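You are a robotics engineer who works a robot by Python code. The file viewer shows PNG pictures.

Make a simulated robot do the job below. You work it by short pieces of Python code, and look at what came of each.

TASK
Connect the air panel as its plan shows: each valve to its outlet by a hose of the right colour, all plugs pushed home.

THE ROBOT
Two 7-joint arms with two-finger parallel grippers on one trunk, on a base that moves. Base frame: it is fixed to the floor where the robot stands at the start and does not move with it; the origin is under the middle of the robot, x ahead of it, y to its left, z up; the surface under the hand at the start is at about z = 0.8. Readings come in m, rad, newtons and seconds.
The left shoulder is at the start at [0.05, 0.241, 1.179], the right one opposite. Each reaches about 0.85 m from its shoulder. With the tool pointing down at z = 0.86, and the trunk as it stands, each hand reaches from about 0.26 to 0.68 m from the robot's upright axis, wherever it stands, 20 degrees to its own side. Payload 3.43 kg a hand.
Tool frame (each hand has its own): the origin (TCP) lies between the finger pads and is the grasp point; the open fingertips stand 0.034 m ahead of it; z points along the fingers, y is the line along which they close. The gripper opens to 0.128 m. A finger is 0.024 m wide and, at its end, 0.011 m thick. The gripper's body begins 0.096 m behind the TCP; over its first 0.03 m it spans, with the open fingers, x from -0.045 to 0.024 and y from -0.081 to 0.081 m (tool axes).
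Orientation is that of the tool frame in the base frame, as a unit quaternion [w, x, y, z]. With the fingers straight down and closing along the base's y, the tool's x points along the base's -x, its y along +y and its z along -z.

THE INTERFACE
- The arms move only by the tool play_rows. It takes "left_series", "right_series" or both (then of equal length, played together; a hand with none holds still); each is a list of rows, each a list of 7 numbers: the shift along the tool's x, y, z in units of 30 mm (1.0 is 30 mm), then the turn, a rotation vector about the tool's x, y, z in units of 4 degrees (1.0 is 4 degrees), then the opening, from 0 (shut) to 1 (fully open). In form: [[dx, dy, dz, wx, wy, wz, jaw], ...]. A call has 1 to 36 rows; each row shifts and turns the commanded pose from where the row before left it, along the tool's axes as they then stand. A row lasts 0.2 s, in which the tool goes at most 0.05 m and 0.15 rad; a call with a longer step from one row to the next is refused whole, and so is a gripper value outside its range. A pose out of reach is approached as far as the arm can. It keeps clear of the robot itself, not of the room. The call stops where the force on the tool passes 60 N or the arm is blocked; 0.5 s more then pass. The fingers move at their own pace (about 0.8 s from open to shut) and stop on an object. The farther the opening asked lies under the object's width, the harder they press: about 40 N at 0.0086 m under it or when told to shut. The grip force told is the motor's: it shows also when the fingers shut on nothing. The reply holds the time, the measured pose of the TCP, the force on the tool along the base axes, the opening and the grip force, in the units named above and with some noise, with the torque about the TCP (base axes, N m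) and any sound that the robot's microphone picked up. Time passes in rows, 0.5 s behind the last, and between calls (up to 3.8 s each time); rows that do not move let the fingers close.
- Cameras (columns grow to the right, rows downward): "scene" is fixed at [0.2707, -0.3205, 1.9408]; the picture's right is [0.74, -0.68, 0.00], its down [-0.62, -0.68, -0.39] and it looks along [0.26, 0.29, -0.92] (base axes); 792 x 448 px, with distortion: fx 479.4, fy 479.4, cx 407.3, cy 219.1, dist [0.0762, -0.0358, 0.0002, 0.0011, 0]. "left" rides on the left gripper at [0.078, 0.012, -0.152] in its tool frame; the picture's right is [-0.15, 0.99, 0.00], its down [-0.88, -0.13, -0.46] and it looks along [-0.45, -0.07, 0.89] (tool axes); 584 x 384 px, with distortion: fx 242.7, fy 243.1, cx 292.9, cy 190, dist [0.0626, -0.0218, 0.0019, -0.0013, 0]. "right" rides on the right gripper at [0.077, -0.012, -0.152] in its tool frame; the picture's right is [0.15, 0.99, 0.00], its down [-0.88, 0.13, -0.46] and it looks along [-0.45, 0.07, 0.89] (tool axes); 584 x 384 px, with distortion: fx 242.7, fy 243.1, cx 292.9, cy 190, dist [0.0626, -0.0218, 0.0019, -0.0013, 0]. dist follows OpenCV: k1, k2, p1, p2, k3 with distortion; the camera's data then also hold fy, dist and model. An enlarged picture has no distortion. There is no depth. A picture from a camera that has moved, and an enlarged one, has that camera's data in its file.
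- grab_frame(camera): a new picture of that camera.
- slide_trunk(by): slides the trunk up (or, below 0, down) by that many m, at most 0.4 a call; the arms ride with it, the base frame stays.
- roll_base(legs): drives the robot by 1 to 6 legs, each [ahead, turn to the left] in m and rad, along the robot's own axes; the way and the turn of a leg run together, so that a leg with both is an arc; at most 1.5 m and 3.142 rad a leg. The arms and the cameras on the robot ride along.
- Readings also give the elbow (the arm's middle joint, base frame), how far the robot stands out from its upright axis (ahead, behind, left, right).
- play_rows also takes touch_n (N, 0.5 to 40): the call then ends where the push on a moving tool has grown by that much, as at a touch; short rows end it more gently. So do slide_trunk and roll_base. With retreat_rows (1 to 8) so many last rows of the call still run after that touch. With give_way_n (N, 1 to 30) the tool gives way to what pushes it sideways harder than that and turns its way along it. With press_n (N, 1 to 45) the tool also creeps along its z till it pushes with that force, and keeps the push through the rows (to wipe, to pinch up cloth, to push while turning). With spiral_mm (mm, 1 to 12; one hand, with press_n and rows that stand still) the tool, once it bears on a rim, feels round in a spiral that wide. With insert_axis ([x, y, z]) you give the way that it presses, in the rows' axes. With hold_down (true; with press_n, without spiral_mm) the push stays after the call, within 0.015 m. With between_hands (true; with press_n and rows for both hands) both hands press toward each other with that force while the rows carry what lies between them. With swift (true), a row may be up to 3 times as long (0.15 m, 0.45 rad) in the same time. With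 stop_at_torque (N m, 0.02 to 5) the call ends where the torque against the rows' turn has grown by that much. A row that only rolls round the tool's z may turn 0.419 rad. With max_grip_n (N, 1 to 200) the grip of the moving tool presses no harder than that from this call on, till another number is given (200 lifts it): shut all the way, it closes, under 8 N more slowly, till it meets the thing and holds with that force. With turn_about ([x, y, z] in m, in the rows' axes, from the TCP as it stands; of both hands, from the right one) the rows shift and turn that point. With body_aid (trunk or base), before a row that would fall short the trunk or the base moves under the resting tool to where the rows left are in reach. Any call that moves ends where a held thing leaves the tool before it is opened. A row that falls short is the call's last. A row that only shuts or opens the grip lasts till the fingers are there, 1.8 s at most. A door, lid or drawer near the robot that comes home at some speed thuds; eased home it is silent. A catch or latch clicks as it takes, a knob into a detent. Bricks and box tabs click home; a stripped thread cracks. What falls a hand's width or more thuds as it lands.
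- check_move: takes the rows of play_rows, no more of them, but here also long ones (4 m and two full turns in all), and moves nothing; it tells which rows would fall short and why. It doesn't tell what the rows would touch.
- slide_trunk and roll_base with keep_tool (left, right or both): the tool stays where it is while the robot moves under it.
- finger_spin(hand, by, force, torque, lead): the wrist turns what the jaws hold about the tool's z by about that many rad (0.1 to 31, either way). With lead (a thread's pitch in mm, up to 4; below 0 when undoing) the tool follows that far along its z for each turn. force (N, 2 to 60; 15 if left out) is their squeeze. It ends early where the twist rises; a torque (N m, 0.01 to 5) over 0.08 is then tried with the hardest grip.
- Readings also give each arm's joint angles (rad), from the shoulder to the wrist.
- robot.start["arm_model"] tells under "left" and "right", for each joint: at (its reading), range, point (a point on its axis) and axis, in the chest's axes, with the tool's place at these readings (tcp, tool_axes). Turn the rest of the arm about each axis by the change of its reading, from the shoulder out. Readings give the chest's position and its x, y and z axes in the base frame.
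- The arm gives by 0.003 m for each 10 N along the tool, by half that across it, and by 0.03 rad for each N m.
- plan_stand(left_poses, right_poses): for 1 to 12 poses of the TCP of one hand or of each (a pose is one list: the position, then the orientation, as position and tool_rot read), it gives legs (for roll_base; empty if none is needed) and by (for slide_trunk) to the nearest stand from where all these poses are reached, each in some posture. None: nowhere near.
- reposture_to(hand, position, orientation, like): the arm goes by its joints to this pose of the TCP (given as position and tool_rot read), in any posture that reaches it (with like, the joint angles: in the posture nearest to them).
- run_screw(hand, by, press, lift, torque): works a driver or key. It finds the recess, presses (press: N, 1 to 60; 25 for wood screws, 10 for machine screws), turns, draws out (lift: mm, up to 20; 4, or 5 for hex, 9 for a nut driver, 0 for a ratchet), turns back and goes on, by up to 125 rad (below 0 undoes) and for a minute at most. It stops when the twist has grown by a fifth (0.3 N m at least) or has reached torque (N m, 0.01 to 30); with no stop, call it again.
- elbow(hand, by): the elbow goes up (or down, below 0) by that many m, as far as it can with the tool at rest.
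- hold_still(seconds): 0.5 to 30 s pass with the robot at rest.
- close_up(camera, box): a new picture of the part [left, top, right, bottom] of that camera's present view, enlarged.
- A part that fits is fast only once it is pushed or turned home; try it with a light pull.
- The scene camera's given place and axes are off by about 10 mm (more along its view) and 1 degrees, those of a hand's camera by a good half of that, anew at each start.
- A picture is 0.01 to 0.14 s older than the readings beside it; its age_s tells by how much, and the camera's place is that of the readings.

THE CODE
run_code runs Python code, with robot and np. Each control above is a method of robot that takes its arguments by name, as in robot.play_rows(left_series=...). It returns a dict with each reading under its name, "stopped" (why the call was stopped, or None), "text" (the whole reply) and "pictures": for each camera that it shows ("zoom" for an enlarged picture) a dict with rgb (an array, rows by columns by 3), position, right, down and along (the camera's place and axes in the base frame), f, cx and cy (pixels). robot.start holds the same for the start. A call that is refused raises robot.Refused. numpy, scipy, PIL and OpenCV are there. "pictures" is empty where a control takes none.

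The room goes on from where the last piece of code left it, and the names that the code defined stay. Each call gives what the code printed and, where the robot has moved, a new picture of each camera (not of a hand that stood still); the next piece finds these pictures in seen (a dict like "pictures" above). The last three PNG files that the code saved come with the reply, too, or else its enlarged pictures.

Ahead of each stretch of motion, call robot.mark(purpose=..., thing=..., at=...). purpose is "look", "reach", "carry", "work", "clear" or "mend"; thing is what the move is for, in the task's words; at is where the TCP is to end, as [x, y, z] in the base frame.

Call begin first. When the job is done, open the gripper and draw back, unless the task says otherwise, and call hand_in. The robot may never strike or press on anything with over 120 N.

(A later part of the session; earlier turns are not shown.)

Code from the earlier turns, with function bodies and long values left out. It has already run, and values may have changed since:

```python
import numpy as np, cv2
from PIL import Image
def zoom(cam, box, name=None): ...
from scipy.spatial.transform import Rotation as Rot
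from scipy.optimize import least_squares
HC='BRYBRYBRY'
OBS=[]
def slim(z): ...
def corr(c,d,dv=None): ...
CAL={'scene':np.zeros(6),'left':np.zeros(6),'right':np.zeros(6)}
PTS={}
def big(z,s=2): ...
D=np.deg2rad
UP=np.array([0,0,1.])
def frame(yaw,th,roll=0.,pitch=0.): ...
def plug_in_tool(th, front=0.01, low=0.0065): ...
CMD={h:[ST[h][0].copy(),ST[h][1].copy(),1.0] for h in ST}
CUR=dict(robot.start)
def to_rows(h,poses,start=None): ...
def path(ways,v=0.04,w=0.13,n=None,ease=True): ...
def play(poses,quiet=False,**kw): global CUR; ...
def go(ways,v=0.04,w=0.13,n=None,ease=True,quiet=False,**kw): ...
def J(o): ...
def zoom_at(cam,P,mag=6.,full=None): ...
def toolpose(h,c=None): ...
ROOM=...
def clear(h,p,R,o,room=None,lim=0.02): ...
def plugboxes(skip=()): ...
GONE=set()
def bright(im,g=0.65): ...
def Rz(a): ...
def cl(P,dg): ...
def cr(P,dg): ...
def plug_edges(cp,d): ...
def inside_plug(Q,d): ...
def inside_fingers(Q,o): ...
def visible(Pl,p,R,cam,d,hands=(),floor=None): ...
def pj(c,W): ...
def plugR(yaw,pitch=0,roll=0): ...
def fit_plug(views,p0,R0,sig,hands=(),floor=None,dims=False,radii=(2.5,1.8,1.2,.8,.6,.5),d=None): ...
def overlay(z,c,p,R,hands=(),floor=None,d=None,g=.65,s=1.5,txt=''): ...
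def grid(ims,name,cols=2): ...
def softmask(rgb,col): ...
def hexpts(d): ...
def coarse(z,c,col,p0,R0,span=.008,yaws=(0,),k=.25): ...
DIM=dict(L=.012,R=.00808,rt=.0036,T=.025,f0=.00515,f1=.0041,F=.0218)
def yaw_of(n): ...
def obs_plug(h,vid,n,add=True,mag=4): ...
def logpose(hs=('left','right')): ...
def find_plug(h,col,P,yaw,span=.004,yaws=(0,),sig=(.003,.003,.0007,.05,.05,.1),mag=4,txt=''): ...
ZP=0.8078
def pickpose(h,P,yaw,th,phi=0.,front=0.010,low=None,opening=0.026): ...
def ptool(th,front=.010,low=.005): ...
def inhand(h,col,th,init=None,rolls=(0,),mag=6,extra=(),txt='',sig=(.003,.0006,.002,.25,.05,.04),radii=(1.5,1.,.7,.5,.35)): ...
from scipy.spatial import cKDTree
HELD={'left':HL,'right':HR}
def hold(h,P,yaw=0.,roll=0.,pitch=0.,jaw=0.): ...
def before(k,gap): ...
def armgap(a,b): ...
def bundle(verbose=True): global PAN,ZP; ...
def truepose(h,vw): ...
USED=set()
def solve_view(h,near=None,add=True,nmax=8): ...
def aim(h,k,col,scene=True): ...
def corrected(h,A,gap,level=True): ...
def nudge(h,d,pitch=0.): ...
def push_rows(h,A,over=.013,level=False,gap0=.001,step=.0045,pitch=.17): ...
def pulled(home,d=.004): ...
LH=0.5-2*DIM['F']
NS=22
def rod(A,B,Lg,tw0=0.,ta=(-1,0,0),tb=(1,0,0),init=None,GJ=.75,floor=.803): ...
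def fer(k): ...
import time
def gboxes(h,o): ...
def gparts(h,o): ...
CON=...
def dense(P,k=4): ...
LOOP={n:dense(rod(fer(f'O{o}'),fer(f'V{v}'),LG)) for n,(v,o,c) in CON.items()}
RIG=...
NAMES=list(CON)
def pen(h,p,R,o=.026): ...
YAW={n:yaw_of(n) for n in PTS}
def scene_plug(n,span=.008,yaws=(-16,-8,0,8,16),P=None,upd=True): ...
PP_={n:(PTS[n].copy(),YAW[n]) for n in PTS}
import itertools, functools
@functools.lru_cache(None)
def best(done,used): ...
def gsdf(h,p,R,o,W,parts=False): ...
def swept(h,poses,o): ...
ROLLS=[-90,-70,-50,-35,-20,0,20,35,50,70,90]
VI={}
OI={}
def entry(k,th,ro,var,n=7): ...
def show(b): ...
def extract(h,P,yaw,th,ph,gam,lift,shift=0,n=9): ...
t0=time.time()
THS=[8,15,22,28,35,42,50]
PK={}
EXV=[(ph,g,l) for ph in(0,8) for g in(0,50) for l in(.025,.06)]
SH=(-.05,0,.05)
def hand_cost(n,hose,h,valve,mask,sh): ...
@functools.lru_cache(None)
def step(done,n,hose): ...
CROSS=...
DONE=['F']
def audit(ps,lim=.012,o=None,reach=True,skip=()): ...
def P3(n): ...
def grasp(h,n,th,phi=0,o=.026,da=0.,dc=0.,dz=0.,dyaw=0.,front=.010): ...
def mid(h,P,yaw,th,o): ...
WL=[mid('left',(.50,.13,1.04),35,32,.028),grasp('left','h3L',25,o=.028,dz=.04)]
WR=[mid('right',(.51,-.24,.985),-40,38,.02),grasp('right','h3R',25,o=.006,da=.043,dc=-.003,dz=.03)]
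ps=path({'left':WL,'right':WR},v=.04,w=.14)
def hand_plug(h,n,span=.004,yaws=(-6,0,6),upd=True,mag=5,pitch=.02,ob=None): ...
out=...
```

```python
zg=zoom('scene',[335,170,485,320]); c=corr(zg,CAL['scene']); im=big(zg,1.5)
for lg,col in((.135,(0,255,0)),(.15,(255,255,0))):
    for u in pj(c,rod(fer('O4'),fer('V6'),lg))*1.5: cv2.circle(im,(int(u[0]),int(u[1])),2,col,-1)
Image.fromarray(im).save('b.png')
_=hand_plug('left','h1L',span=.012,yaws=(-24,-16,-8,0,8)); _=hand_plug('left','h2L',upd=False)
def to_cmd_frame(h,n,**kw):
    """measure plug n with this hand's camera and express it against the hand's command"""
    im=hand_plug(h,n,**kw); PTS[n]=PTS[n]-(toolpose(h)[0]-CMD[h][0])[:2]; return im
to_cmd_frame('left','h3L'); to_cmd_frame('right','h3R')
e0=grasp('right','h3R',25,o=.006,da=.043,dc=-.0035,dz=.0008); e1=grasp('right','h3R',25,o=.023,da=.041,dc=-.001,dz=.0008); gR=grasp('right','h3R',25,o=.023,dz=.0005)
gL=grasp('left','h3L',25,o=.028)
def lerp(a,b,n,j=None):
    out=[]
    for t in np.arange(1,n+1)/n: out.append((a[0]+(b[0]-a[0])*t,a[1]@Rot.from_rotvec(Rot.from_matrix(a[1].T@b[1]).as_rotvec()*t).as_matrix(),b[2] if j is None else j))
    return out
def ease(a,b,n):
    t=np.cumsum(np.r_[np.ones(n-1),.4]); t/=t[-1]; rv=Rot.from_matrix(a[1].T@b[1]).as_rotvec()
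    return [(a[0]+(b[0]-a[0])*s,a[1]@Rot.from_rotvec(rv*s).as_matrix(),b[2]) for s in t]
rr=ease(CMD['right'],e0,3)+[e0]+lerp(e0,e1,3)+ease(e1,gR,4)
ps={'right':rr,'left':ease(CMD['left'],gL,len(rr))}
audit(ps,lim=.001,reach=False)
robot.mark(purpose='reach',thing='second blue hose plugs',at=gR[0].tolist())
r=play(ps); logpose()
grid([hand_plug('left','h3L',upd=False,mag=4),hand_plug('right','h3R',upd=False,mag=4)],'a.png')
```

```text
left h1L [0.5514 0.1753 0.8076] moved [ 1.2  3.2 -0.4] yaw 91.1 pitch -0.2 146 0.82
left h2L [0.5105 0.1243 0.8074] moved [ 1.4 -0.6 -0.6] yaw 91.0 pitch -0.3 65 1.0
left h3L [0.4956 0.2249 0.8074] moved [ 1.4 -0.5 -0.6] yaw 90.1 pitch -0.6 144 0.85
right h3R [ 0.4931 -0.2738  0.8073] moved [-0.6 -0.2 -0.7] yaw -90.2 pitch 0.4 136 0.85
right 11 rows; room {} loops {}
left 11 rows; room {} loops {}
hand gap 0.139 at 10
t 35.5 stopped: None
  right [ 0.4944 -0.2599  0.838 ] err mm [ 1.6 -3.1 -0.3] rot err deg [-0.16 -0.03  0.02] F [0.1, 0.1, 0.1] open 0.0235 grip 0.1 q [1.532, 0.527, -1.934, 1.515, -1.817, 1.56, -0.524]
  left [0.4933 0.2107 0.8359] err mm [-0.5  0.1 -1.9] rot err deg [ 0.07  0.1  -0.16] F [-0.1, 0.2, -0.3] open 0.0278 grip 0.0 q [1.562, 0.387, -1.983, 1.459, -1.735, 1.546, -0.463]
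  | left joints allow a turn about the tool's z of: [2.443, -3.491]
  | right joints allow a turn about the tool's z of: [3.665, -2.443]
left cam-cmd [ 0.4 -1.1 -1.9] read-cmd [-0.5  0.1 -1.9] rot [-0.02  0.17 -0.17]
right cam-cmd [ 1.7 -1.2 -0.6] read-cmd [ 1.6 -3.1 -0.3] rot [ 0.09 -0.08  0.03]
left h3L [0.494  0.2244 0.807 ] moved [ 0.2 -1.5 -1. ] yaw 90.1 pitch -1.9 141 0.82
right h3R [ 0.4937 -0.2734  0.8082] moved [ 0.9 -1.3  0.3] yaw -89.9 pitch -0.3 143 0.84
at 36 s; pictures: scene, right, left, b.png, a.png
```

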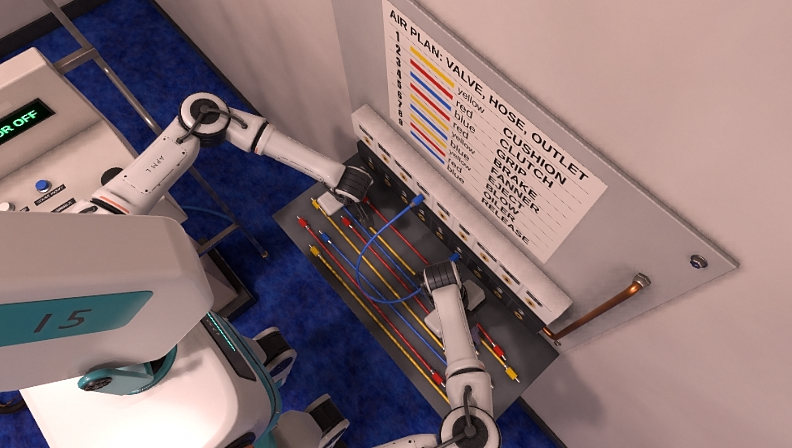

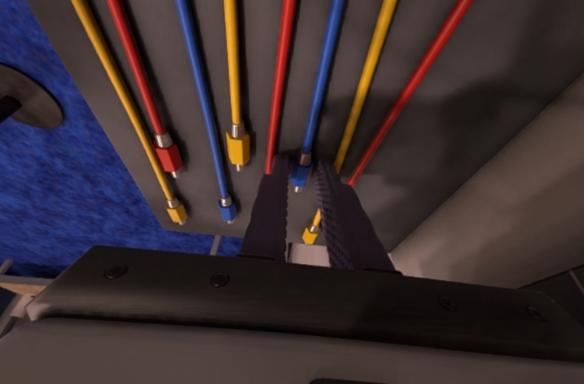

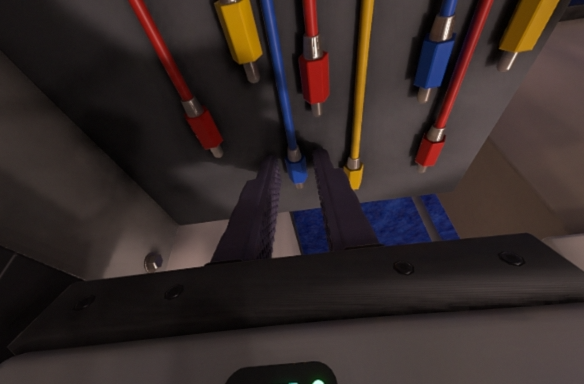

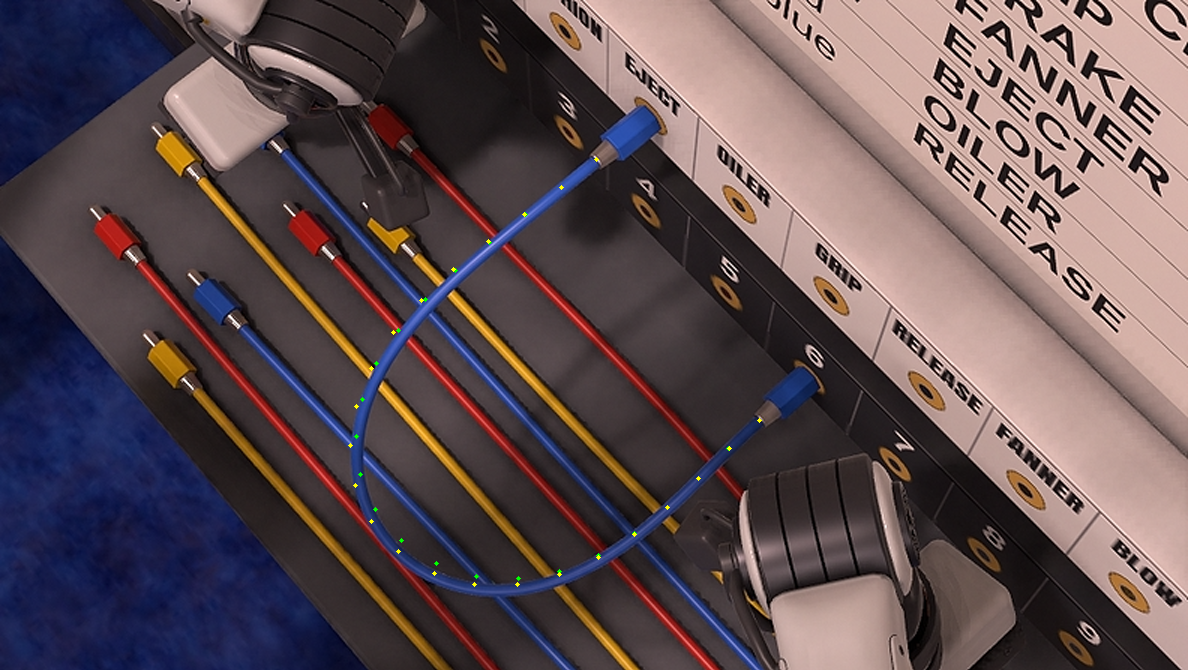

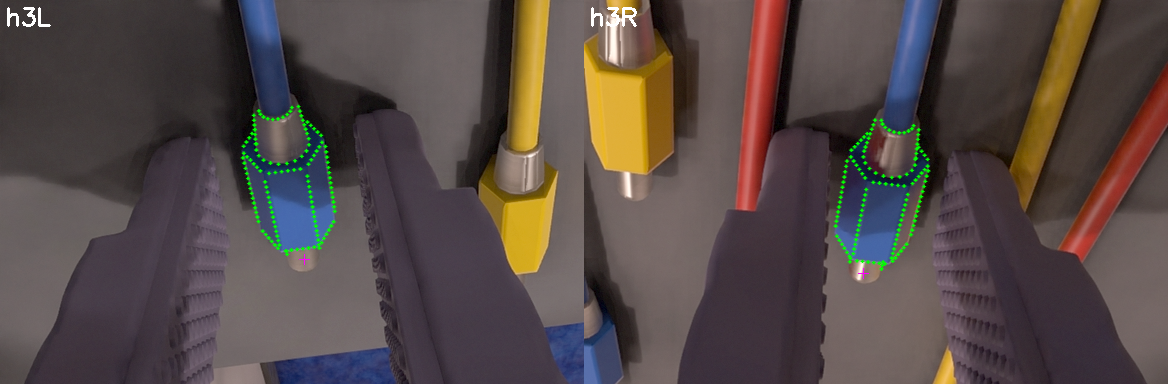

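```python
LG=.15
def rod(A,B,Lg,tw0=0.,ta=(-1,0,0),tb=(1,0,0),init=None,GJ=.75,floor=.803):
    ds=LH/NS; ta=np.array(ta,float); tb=np.array(tb,float)
    if init is None:
        s=np.linspace(0,1,NS+1)[1:-1,None]; k=np.sqrt(max(1-(np.linalg.norm(B-A)/LH)**2,.002)); X=A+(B-A)*(s+k*(.5-.5*np.cos(np.pi*s)-s))+np.sin(np.pi*s)**.7*np.array([-.17,0,-.05])*k
    else: X=init[1:-1]
    def twist(T):
        a,b=T[:-1],T[1:]; n=UP
        return -2*np.sum(np.arctan2(np.cross(a,b)@n,1+a@n+b@n+(a*b).sum(1)))
    def res(x):
        P=np.r_[[A],x.reshape(-1,3),[B]]; E=np.diff(P,axis=0); l=np.linalg.norm(E,axis=1); T=np.r_[[ta],E/l[:,None],[tb]]
        k=np.diff(T,axis=0); wk=np.r_[2,np.ones(NS-1),2]
        return np.r_[(k*np.sqrt(wk/ds)[:,None]).ravel(),(l-ds)*6000,np.sqrt(2*ds/Lg**3*(P[1:-1,2]+3.)),np.minimum(P[1:-1,2]-floor,0)*1500,np.sqrt(GJ/LH)*(twist(T)-ref)]
    sg=np.sign(B[1]-A[1]); ref=twist(np.array([ta,[0,sg,0],tb]))+tw0
    s=least_squares(res,X.ravel(),x_scale=.01,max_nfev=200,xtol=1e-9,ftol=1e-12)
    return np.r_[[A],s.x.reshape(-1,3),[B]]
LOOP={n:dense(rod(fer(f'O{o}'),fer(f'V{v}'),LG)) for n,(v,o,c) in CON.items()}
def carried(pl,pr):
    E=[]
    for h,(p,R,_) in(('left',pl),('right',pr)):
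        a=R@HELD[h][1][:,0]; E.append((p+R@HELD[h][0]-a*DIM['F'],a))
    return rod(E[0][0],E[1][0],LG,0,-E[0][1],E[1][1],floor=.5),np.linalg.norm(E[0][0]-E[1][0])
def hose_audit(ps,every=2):
    for i in range(0,len(ps['left']),every):
        P,d=carried(ps['left'][i],ps['right'][i]); k=P[:,2].argmin()
        print(i,'span',round(d,3),'low',P[k].round(3),'mid',P[NS//2].round(3),'minx',P[:,0].min().round(3),{n:round(float(cKDTree(LOOP[n]).query(dense(P))[0].min()),3) for n in DONE})
def close_both():
    global CUR
    return play({h:[(CMD[h][0],CMD[h][1],0)]*3 for h in('left','right')})
robot.mark(purpose='reach',thing='second blue hose plugs',at=CMD['right'][0].tolist())
r=close_both()
HELD['left'],i1=inhand('left','B',D(25)); HELD['right'],i2=inhand('right','B',D(25)); grid([i1,i2],'a.png')
WL=[hold('left',(.482,.2235,.85),D(88)),hold('left',(.375,.222,.868),D(80)),hold('left',(.365,.205,.95),D(58)),hold('left',(.46,.125,.965),D(18),D(-10)),hold('left',before('V3',.009),0,D(-15))]
WR=[hold('right',(.482,-.2725,.85),D(-88)),hold('right',(.375,-.271,.868),D(-80)),hold('right',(.365,-.255,.985),D(-58)),hold('right',(.46,-.175,1.055),D(-18)),hold('right',before('O6',.009))]
ps=path({'left':WL,'right':WR},v=.04,w=.14); audit(ps); hose_audit(ps)
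```

```text
t 36.7 stopped: None
  left [0.4934 0.2109 0.8357] err mm [-0.4  0.3 -2.1] rot err deg [ 0.07  0.1  -0.16] F [0.8, -0.5, 0.7] open 0.0146 grip 39.9 q [1.562, 0.387, -1.983, 1.459, -1.735, 1.546, -0.463]
  right [ 0.4945 -0.2598  0.8378] err mm [ 1.7 -3.  -0.5] rot err deg [-0.01 -0.19  0.06] F [-0.2, 0.7, 0.1] open 0.0143 grip 40.5 q [1.532, 0.527, -1.934, 1.515, -1.817, 1.56, -0.525]
  | left joints allow a turn about the tool's z of: [2.443, -3.491]
  | right joints allow a turn about the tool's z of: [3.665, -2.443]
left plug in tool [-1.5  0.2 32.7] vs plan (a,side,up) [-0.1  0.2  1.8] yaw 0.3 pitch -0.2 roll -0.5 111 0.72
right plug in tool [-1.9 -0.5 33.5] vs plan (a,side,up) [ 0.6 -0.5  1.3] yaw 0.2 pitch -0.3 roll 0.1 91 0.85
left 17 rows; room {} loops {}
right 17 rows; room {} loops {}
hand gap 0.11 at 16
every row is in reach
0 span 0.454 low [ 0.488 -0.024  0.81 ] mid [ 0.488 -0.024  0.81 ] minx 0.488 {'F': 0.095}
2 span 0.451 low [ 0.42  -0.025  0.83 ] mid [ 0.42  -0.025  0.83 ] minx 0.42 {'F': 0.067}
4 span 0.449 low [ 0.346 -0.025  0.846] mid [ 0.346 -0.025  0.846] minx 0.346 {'F': 0.076}
6 span 0.433 low [ 0.303 -0.006  0.912] mid [ 0.302 -0.027  0.913] minx 0.302 {'F': 0.079}
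8 span 0.406 low [0.284 0.032 0.939] mid [ 0.277 -0.03   0.945] minx 0.277 {'F': 0.103}
10 span 0.362 low [0.295 0.047 0.949] mid [ 0.277 -0.033  0.961] minx 0.277 {'F': 0.106}
12 span 0.308 low [0.318 0.04  0.951] mid [ 0.295 -0.036  0.966] minx 0.295 {'F': 0.086}
14 span 0.252 low [0.357 0.031 0.935] mid [ 0.329 -0.043  0.953] minx 0.329 {'F': 0.05}
16 span 0.211 low [0.399 0.021 0.91 ] mid [ 0.368 -0.049  0.934] minx 0.368 {'F': 0.012}
at 37 s; pictures: scene, right, left, a.png
```

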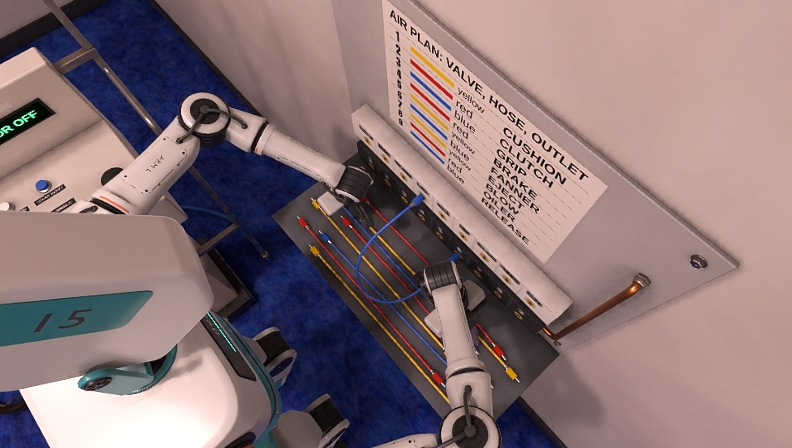

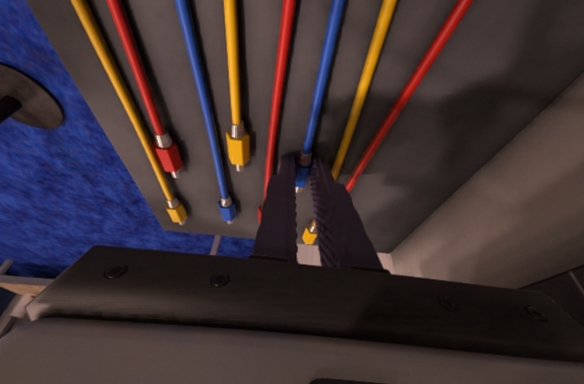

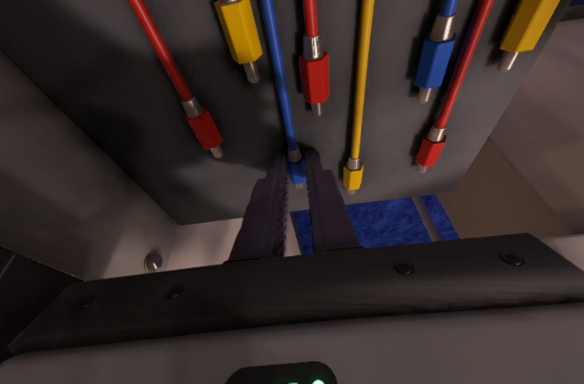

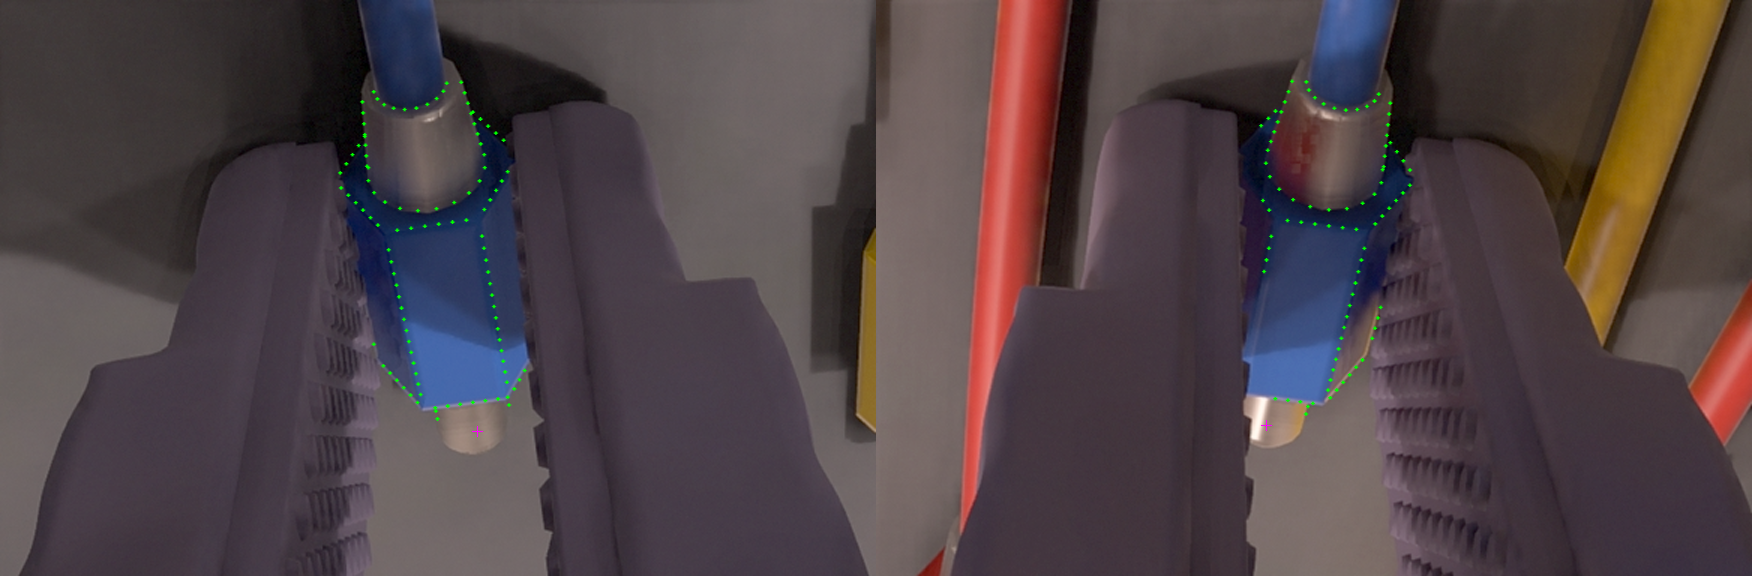

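```python
WL=[hold('left',(.486,.2235,.85),D(89)),hold('left',(.41,.222,.868),D(78)),hold('left',(.40,.20,.94),D(55)),hold('left',(.475,.12,.955),D(16),D(-10)),hold('left',before('V3',.009),0,D(-15))]
WR=[hold('right',(.486,-.2725,.85),D(-89)),hold('right',(.41,-.271,.868),D(-78)),hold('right',(.40,-.25,.975),D(-55)),hold('right',(.475,-.17,1.05),D(-16)),hold('right',before('O6',.009))]
ps=path({'left':WL,'right':WR},v=.04,w=.14); audit(ps); hose_audit(ps,3)
robot.mark(purpose='carry',thing='blue hose to valve 3 and outlet GRIP',at=WL[-1][0].tolist())
r=play(ps)
AL=aim('left','V3','B'); AR=aim('right','O6','B'); grid(AL['ims']+AR['ims'],'a.png')
```

```text
left 15 rows; room {} loops {}
right 15 rows; room {} loops {}
hand gap 0.11 at 14
every row is in reach
0 span 0.453 low [ 0.49  -0.024  0.81 ] mid [ 0.49  -0.024  0.81 ] minx 0.49 {'F': 0.095}
3 span 0.449 low [ 0.379 -0.025  0.848] mid [ 0.379 -0.025  0.848] minx 0.379 {'F': 0.059}
6 span 0.41 low [0.312 0.012 0.92 ] mid [ 0.309 -0.029  0.924] minx 0.309 {'F': 0.071}
9 span 0.345 low [0.317 0.045 0.941] mid [ 0.298 -0.034  0.954] minx 0.298 {'F': 0.084}
12 span 0.258 low [0.356 0.032 0.932] mid [ 0.33  -0.042  0.951] minx 0.33 {'F': 0.051}
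t 40.2 stopped: None
  left [0.5389 0.068  0.9528] err mm [-0.9 -0.2 -0.9] rot err deg [-0.28 -0.1   0.19] F [0.0, 0.1, -0.4] open 0.0146 grip 39.4 q [1.712, 0.578, -1.815, 1.817, -1.88, 1.012, -1.723]
  right [ 0.5401 -0.1182  1.0644] err mm [ 1.1  0.2 -0.7] rot err deg [-0.15 -0.26 -0.14] F [0.5, 0.1, 0.1] open 0.0143 grip 39.7 q [1.88, 0.56, -1.655, 1.763, -1.717, 1.445, -1.92]
  | left joints allow a turn about the tool's z of: [1.222, -5.585]
  | right joints allow a turn about the tool's z of: [5.061, -1.047]
left V3 rings 5 0.92 true-cmd [-0.2 -0.8 -1.1] | tip-socket hand [-8.  -1.1 -1.9] both [-8.5 -0.9 -1.5] axis deg [0.3 0. ] inl 0.89 0.87 moved in hand [ 0.7 -0.2 -0.4]
right O6 rings 10 0.7 true-cmd [ 1.   0.6 -1.6] | tip-socket hand [-7.9  0.1 -2.3] both [-8.2  0.3 -1.9] axis deg [-0.3 -1. ] inl 0.9 0.89 moved in hand [-0.3  0.   0. ]
at 40 s; pictures: scene, right, left, a.png
```

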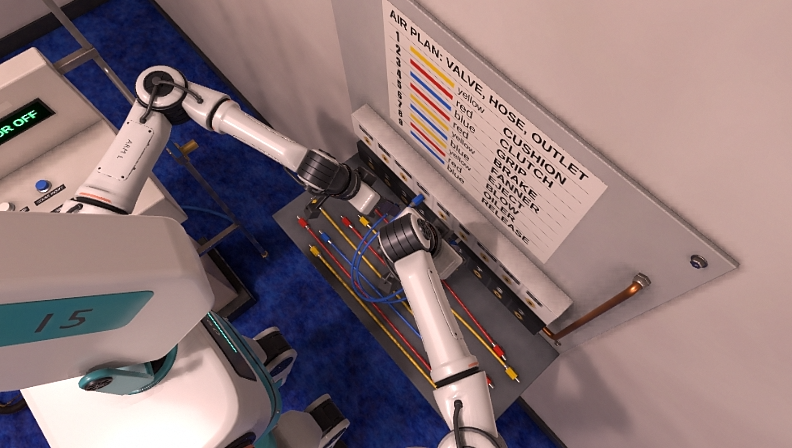

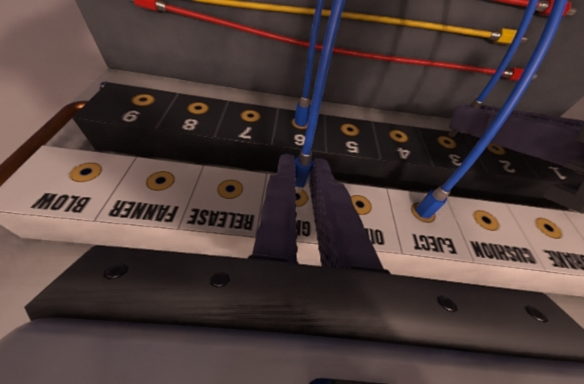

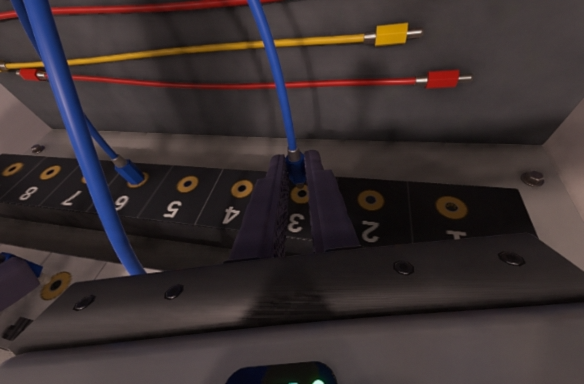

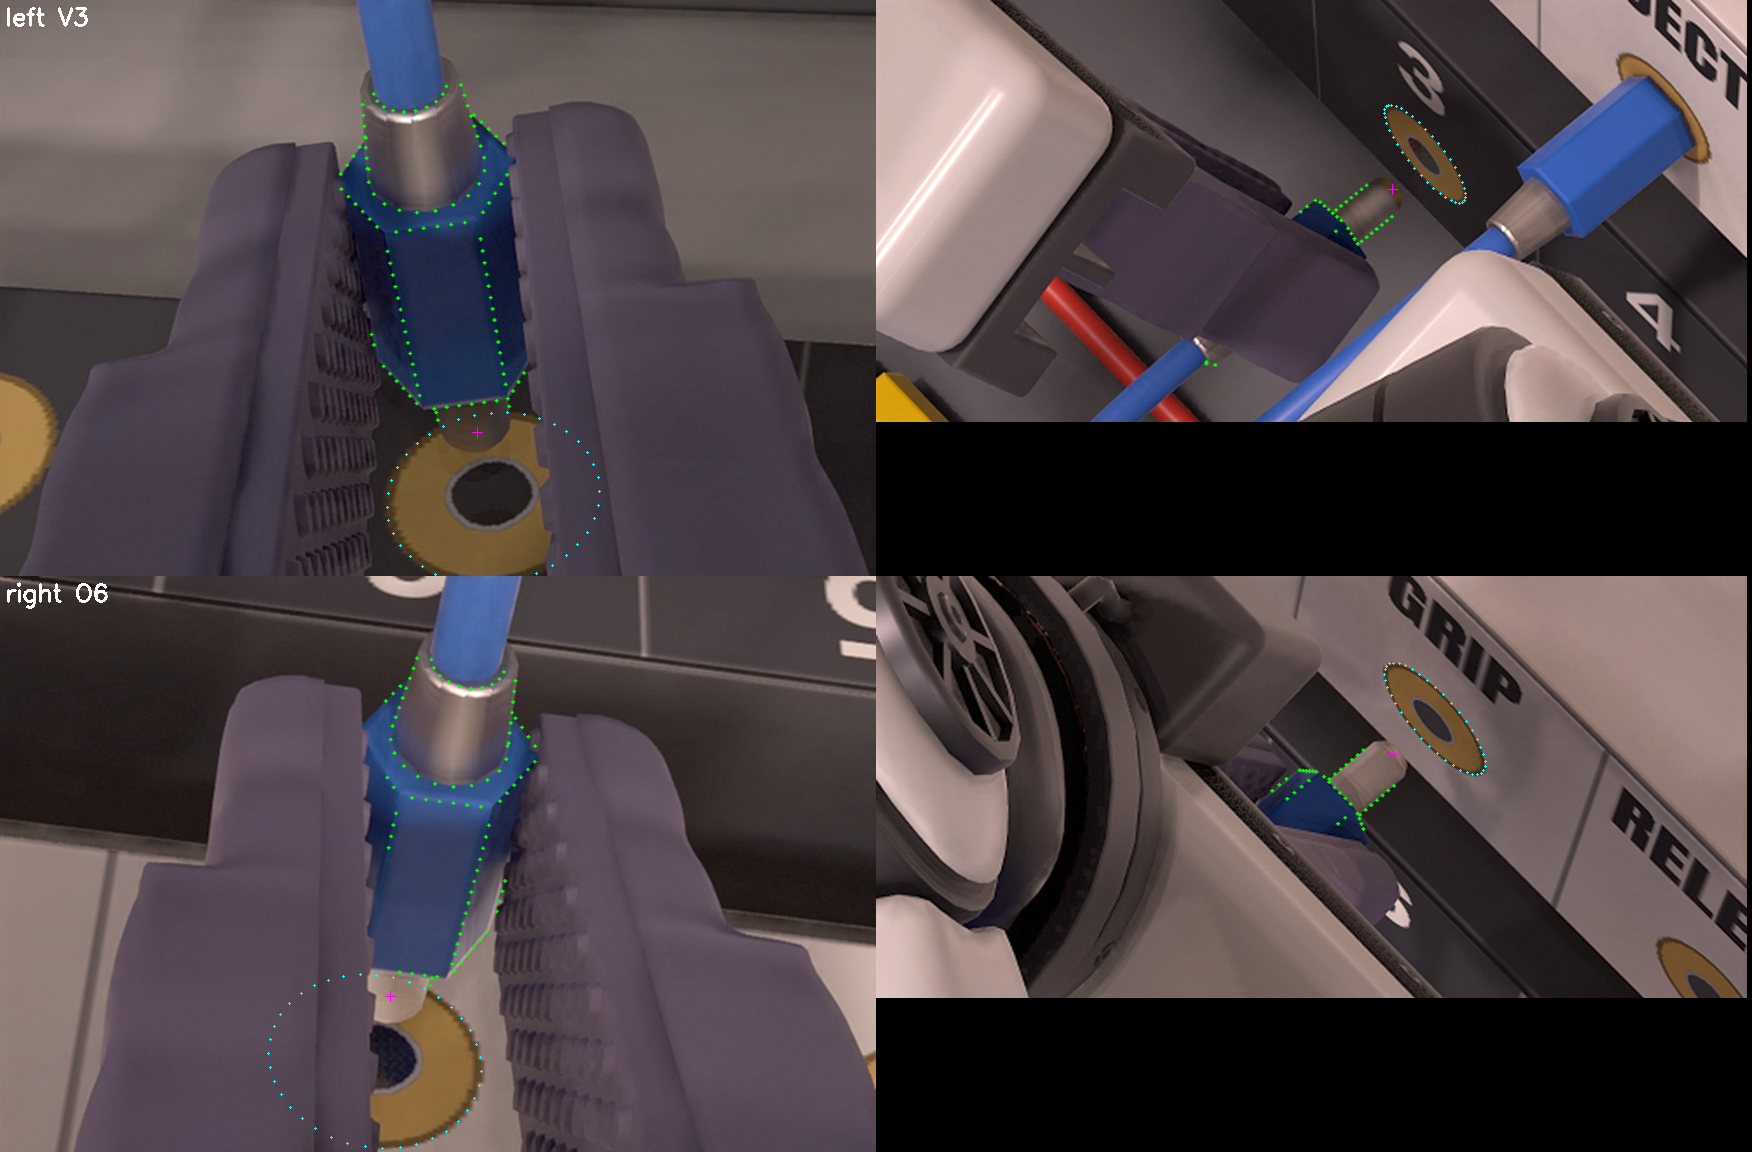

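```python
def nudge(h,d,pitch=0.,base=None):
    p,R,j=base or CMD[h]; c=p+R@HELD[h][0]; Q=Rot.from_rotvec(-pitch*R[:,1]).as_matrix(); return (c+Q@(p-c)+np.array(d,float),Q@R,j)
HOME={}
def start_in(T,A,col,depth=.004,quiet=False):
    """T: {hand: socket}; line up 2 mm before the holes, then enter a little"""
    ps={}
    for h in T:
        g=corrected(h,A[h],.002,level=np.abs(A[h]['axis'][1:]).max()>.02); ps[h]=[g,nudge(h,[.001,0,0],base=g),nudge(h,[.0015+depth/2,0,0],base=g),nudge(h,[.002+depth,0,0],base=g)]
        HOME[h]=nudge(h,[.015,0,0],base=g)
    r=play(ps,touch_n=7)
    B={h:aim(h,T[h],col) for h in T}
    ok=not r['stopped'] and all(B[h]['e'][0]>.0018 and np.abs(B[h]['e'][1:]).max()<.0016 for h in T)
    return ok,B
def push_home(T,B,col,over=.0135):
    ps={}
    for h in T:
        d0=B[h]['e'][0]; F=abs(min(CUR[h+'_contact_force'][0],0)); slack=.013-d0-(F*.00055 if F>2 else 0)
        HOME[h]=nudge(h,[slack,0,0]); N=5
        ps[h]=[nudge(h,[(slack+over)*s,0,0],D(.13*over*1e3*s)) for s in np.arange(1,N+1)/N]
    r=play(ps,touch_n=34); snaps=r['text'].count('snap')
    B={h:aim(h,T[h],col) for h in T}
    return all(B[h]['e'][0]>.0118 for h in T),snaps,B
def pull_test(T,col):
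    r=go({h:[pulled(HOME[h])] for h in T},v=.007,ease=False)
    B={h:aim(h,T[h],col) for h in T}
    return all(B[h]['e'][0]>.0115 and r[h+'_contact_force'][0]>3.5 for h in T),B
def seat(T,A,col,what):
    h0=list(T)[0]; robot.mark(purpose='work',thing=what+', push home',at=corrected(h0,A[h0],-.013,False)[0].tolist())
    ok,B=start_in(T,A,col); res='not entered'
    if ok:
        ok,snaps,B=push_home(T,B,col); res=f'not home, snaps {snaps}'
        if ok:
            robot.mark(purpose='work',thing=what+', light pull',at=pulled(HOME[h0])[0].tolist())
            ok,B=pull_test(T,col); res=f'snaps {snaps}, '+('holds' if ok else 'DOES NOT HOLD')
    print('RESULT',T,res); grid(sum([B[h]['ims'] for h in T],[]),'a.png')
    if ok: USED.update(T.values())
    return ok,B
ok,B=seat({'left':'V3','right':'O6'},{'left':AL,'right':AR},'B','blue plugs in valve 3 and outlet GRIP')
```

```text
t 41.5 stopped: None
  left [0.5521 0.069  0.9534] err mm [-0.2 -0.1 -1.8] rot err deg [ 0.08 -0.1   0.15] F [-2.8, 0.8, 0.4] open 0.0146 grip 41.0 q [1.709, 0.562, -1.81, 1.765, -1.855, 1.009, -1.768]
  right [ 0.5519 -0.1187  1.0657] err mm [ 0.7  0.  -1.3] rot err deg [0.03 0.21 0.14] F [-1.9, 0.9, -3.0] open 0.0143 grip 39.7 q [1.873, 0.545, -1.651, 1.705, -1.705, 1.44, -1.965]
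  | left joints allow a turn about the tool's z of: [1.222, -5.585]
  | right joints allow a turn about the tool's z of: [5.236, -1.047]
left V3 rings 4 0.61 true-cmd [-0.9 -0.9 -1.3] | tip-socket hand [ 4.  -0.6 -1.5] both [ 2.8 -0.1 -0.5] axis deg [-0.2 -1.1] inl 0.85 0.82 moved in hand [-0.5  0.   0.2]
right O6 rings 11 0.86 true-cmd [-0.1  0.6 -2.2] | tip-socket hand [ 2.8  0.3 -1.1] both [ 2.5  0.2 -0.9] axis deg [-0.1 -1.6] inl 0.9 0.9 moved in hand [-0.2 -0.1  0.2]
t 43.0 stopped: None
  left [0.5618 0.0686 0.954 ] err mm [-11.8  -0.4  -0.7] rot err deg [ 0.32  1.74 -0.27] F [-21.6, 3.8, 0.4] open 0.0146 grip 39.5 q [1.71, 0.534, -1.826, 1.7, -1.824, 0.99, -1.808]
  right [ 0.5622 -0.1176  1.0647] err mm [-12.1   1.1  -1.8] rot err deg [-0.19  1.96  0.08] F [-26.2, -1.3, -2.5] open 0.0143 grip 40.2 q [1.859, 0.518, -1.656, 1.639, -1.709, 1.429, -2.007]
  | left joints allow a turn about the tool's z of: [1.222, -5.585]
  | right joints allow a turn about the tool's z of: [5.061, -0.873]
  | heard: snap, snap
left V3 rings 4 0.87 true-cmd [-12.4  -0.9  -0.7] | tip-socket hand [13.3 -0.2 -0.4] both [12.9  0.  -0.1] axis deg [ 0.1 -0.3] inl 0.87 0.84 moved in hand [0.2 0.  0. ]
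right O6 rings 10 0.72 true-cmd [-12.8   0.7  -1.8] | tip-socket hand [13.2  0.3 -1. ] both [12.8  0.2 -0.7] axis deg [ 0.  -1.5] inl 0.92 0.89 moved in hand [-0.2 -0.   0.2]
t 43.9 stopped: None
  left [0.5616 0.069  0.9538] err mm [ 4.6 -0.1 -1.4] rot err deg [-0.14 -0.33  0.13] F [3.4, -1.3, -1.7] open 0.0146 grip 39.8 q [1.714, 0.553, -1.822, 1.737, -1.845, 0.99, -1.785]
  right [ 0.5618 -0.1177  1.0644] err mm [ 4.1  1.  -2.6] rot err deg [ 0.16 -0.15  0.05] F [4.0, 2.5, -2.5] open 0.0143 grip 39.6 q [1.866, 0.538, -1.649, 1.681, -1.719, 1.429, -1.977]
  | left joints allow a turn about the tool's z of: [1.222, -5.585]
  | right joints allow a turn about the tool's z of: [5.061, -0.873]
left V3 rings 5 0.71 true-cmd [ 4.1 -0.7 -1.4] | tip-socket hand [13.5 -0.3 -0.5] both [12.8 -0.  -0. ] axis deg [-0.1  0.2] inl 0.87 0.86 moved in hand [ 0. -0. -0.]
right O6 rings 9 0.8 true-cmd [ 3.5  0.5 -2.6] | tip-socket hand [13.1  0.2 -0.9] both [12.9  0.2 -0.8] axis deg [-0.1 -1. ] inl 0.91 0.88 moved in hand [ 0.1  0.  -0.1]
RESULT {'left': 'V3', 'right': 'O6'} snaps 2, DOES NOT HOLD
at 44 s; pictures: scene, right, left, a.png
```

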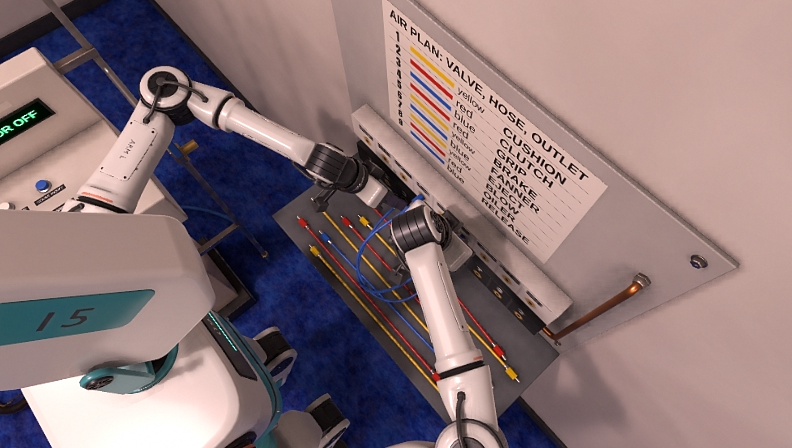

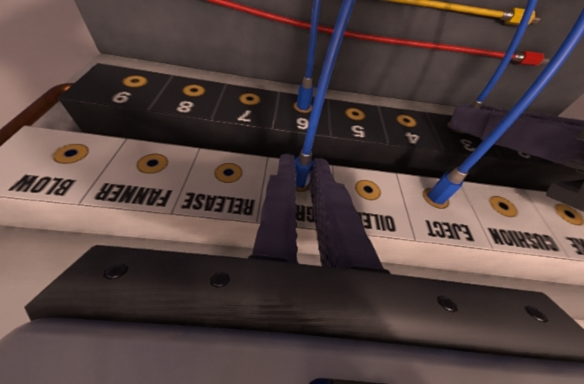

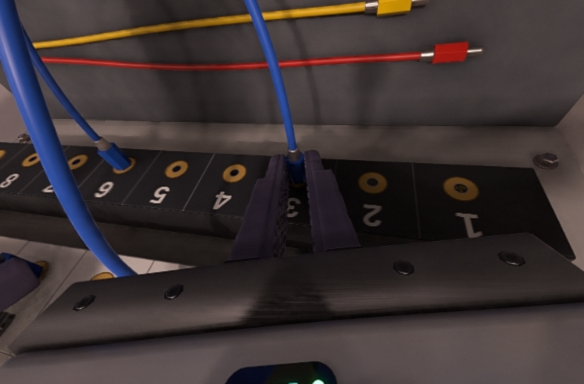

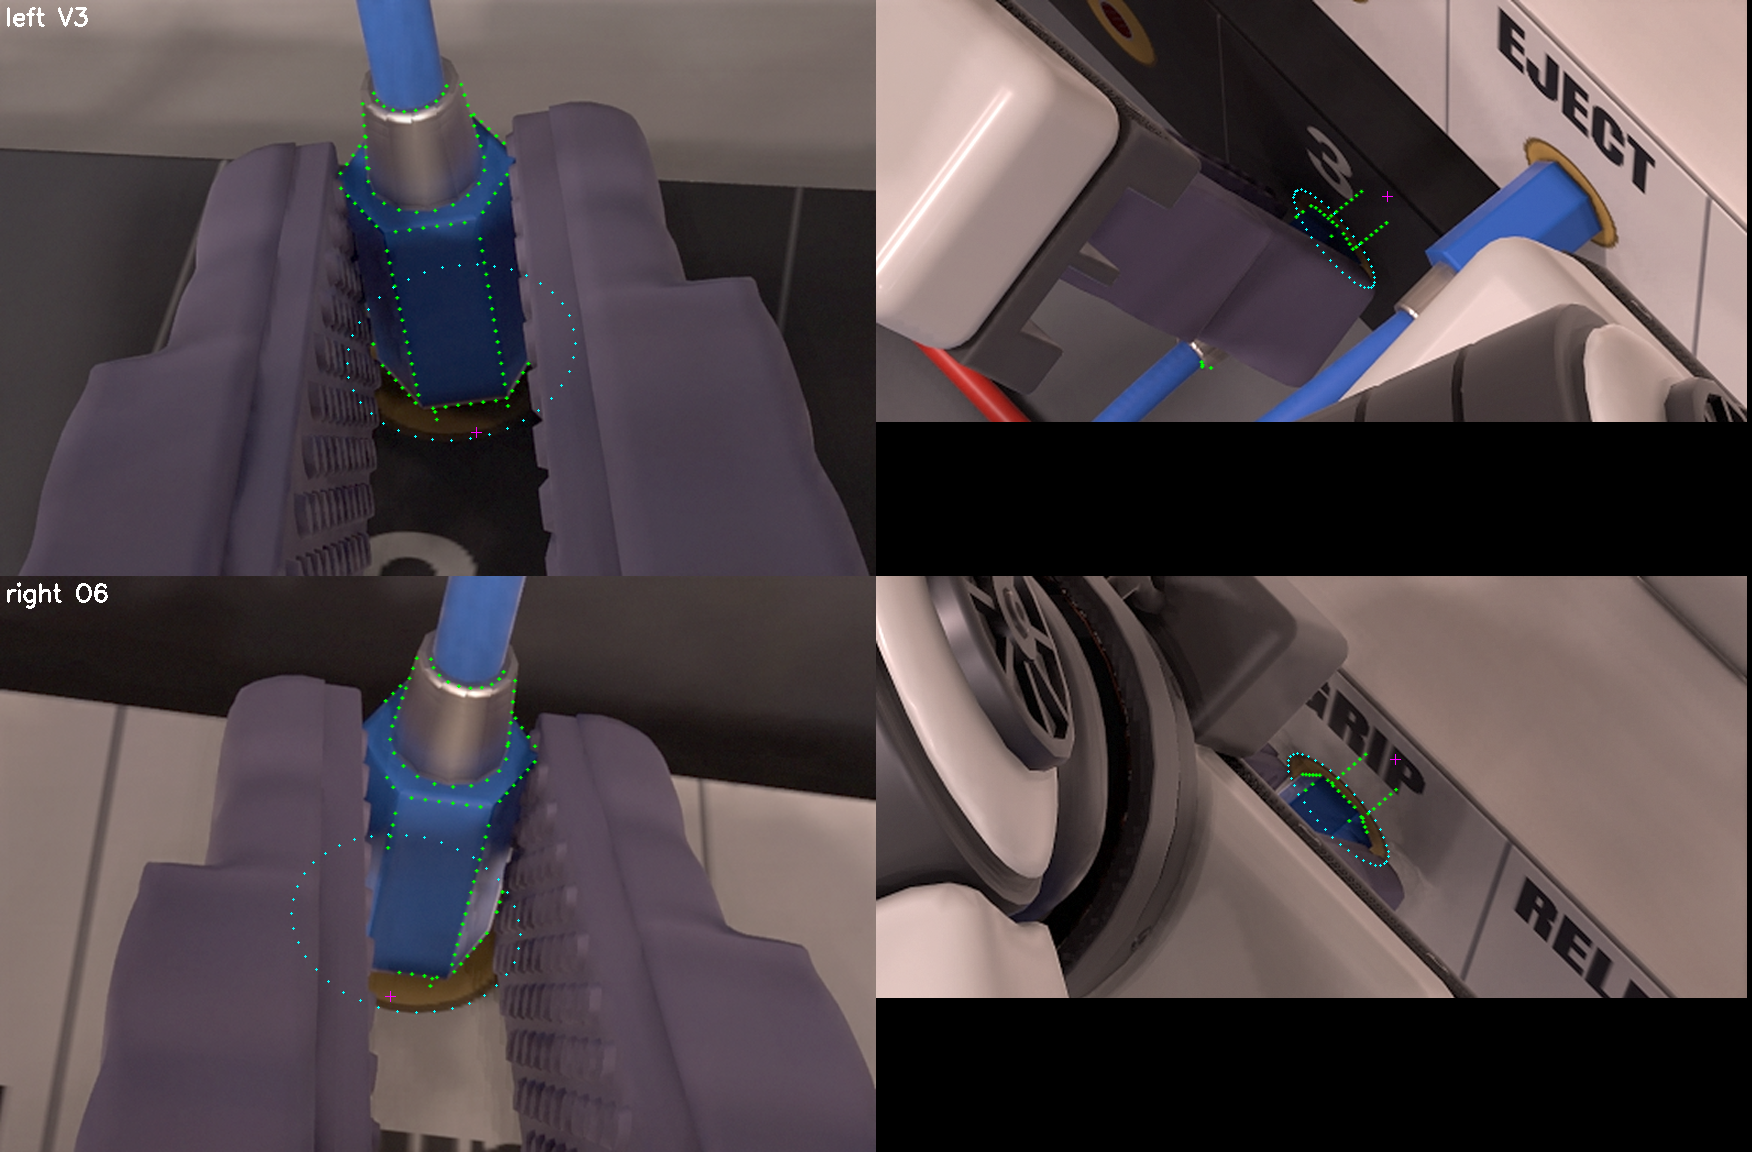

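```python
USED.update(['V3','O6']); DONE.append('C'); GONE.add('h3')
def pulled(home,d=.0065): return (home[0]-[d,0,0],home[1],0)
grid([scene_plug('h2R',.005,(-6,0,6)),scene_plug('h1R',.005,(-6,0,6)),scene_plug('h4R',.012,(-8,0,8))],'a.png',3)
PTS['h1L']=PTS['h1L']-[.0013,-.0007]
def release(h,o=.028,back=.04):
    p,R,_=HOME[h]; p=p-[.003,0,0]; return (p,R,J(o)),(p-R[:,2]*back-[.004,0,0],R,J(o))
def leave(ways,o=.028,**kw):
    keep={h:CMD[h] for h in ways}; rel={h:release(h,o) for h in ways}
    for h in ways: CMD[h]=list(rel[h][0])
    ps=path({h:[rel[h][1]]+ways[h] for h in ways},**kw)
    for h in ways: CMD[h]=keep[h]; ps[h]=[rel[h][0]]*2+ps[h]
    return ps
def tail(ps,k): return {h:ps[h][k:] for h in ps}
WL=[mid('left',(.53,.15,.945),35,24,.026),grasp('left','h2L',22,4,o=.026,da=.062,dz=.04,dyaw=5)]
WR=[mid('right',(.52,-.27,1.03),-42,25,.026),grasp('right','h2R',25,2,o=.026,dz=.04)]
ps=leave({'left':WL,'right':WR},v=.045,w=.14); audit(tail(ps,3),reach=False); print(robot.check_move(**{h+'_series':to_rows(h,ps[h]) for h in ps})['text'])
gL=grasp('left','h2L',22,4,o=.024,dc=.003,dyaw=5); gR=grasp('right','h2R',25,2,o=.024)
audit({'left':lerp(WL[-1],gL,6),'right':lerp(WR[-1],gR,6)},reach=False)
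```

```text
h2R [ 0.5199 -0.3738  0.8082] moved [0.4 0.3] yaw -91.9 0.93
h1R [ 0.5331 -0.3223  0.8084] moved [-0.2 -0.1] yaw -95.6 0.95
h4R [ 0.4782 -0.3449  0.8084] moved [0.7 0.4] yaw -91.8 0.58
left 16 rows; room {} loops {'F': (6, 'cam', 14)}
right 16 rows; room {'body-vblock': (8.3, 15), 'body-oblock': (10.2, 15)} loops {}
hand gap 0.123 at 0
every row is in reach
left 6 rows; room {'finger-shelf': (1.6, 5)} loops {'F': (-19, 'wrist', 5), 'C!': (-3, 'body', 5), 'C': (-2, 'body', 5)}
right 6 rows; room {'body-vblock': (8.3, 0), 'body-oblock': (10.9, 0), 'finger-shelf': (1.7, 5)} loops {}
hand gap 0.15 at 5
at 44 s; pictures: scene, a.png
```

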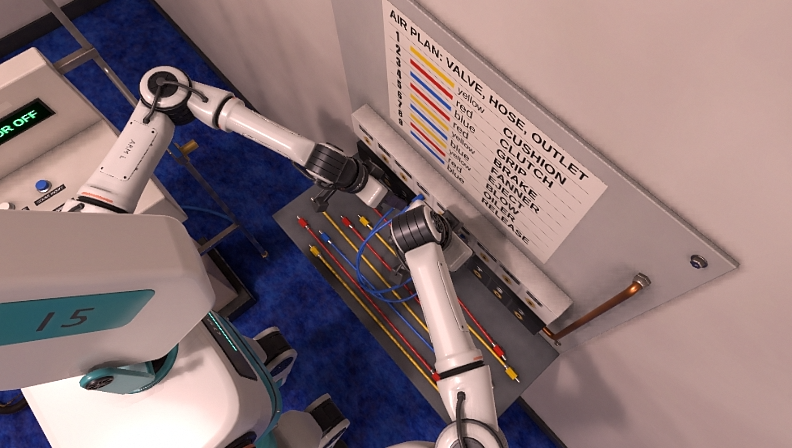

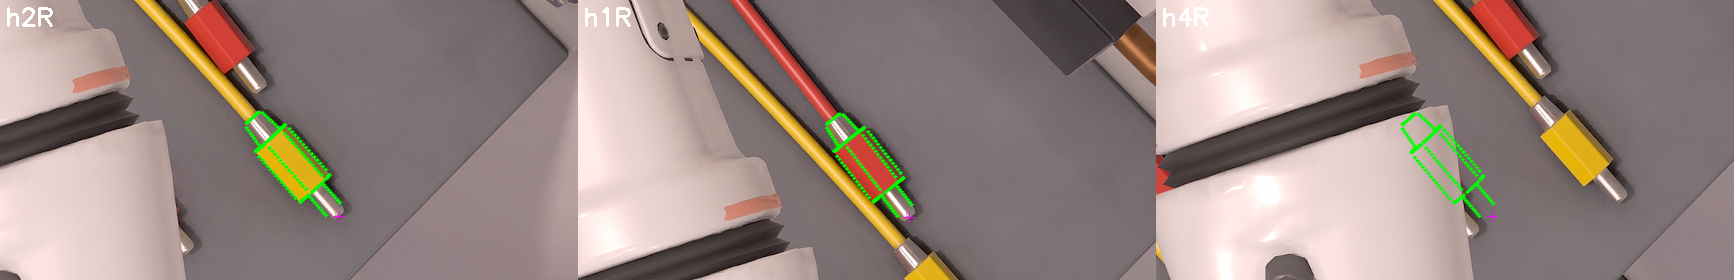

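```python
robot.mark(purpose='clear',thing='blue hose',at=ps['left'][3][0].tolist())
robot.mark(purpose='reach',thing='yellow hose plugs',at=WL[-1][0].tolist())
r=play(ps); logpose()
grid([to_cmd_frame('left','h2L'),to_cmd_frame('right','h2R'),hand_plug('right','h4R',span=.012,yaws=(-10,-5,0,5))],'a.png',3)
z=zoom('scene',[290,150,560,400],'b.png')
```

```text
t 49.6 stopped: None
  left [0.5059 0.1739 0.8792] err mm [ 1.2  0.6 -0.2] rot err deg [ 0.01 -0.17 -0.22] F [-0.7, -0.1, 0.2] open 0.0261 grip 0.1 q [1.641, 0.367, -1.936, 1.527, -1.728, 1.546, -0.447]
  right [ 0.5211 -0.3606  0.8776] err mm [ 1.8 -2.  -1. ] rot err deg [-0.04  0.25 -0.33] F [0.7, -0.6, 0.4] open 0.0267 grip 0.1 q [1.576, 0.745, -1.869, 1.485, -1.871, 1.573, -0.742]
  | left joints allow a turn about the tool's z of: [2.443, -3.491]
  | right joints allow a turn about the tool's z of: [3.84, -2.269]
left cam-cmd [ 0.6  0.7 -2. ] read-cmd [ 1.2  0.6 -0.2] rot [-0.05 -0.   -0.16]
right cam-cmd [ 1.7 -0.4 -2.3] read-cmd [ 1.8 -2.  -1. ] rot [-0.01  0.22 -0.17]
left h2L [0.5091 0.1256 0.8066] moved [-0.   0.7 -1.4] yaw 91.1 pitch 0.3 148 0.9
right h2R [ 0.5205 -0.3738  0.8073] moved [ 0.6  0.  -0.7] yaw -91.9 pitch -0.3 144 0.89
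right h4R [ 0.4677 -0.3459  0.8062] moved [-9.8 -0.6 -1.8] yaw -89.5 pitch 0.5 146 0.9
at 50 s; pictures: scene, right, left, a.png, b.png
```

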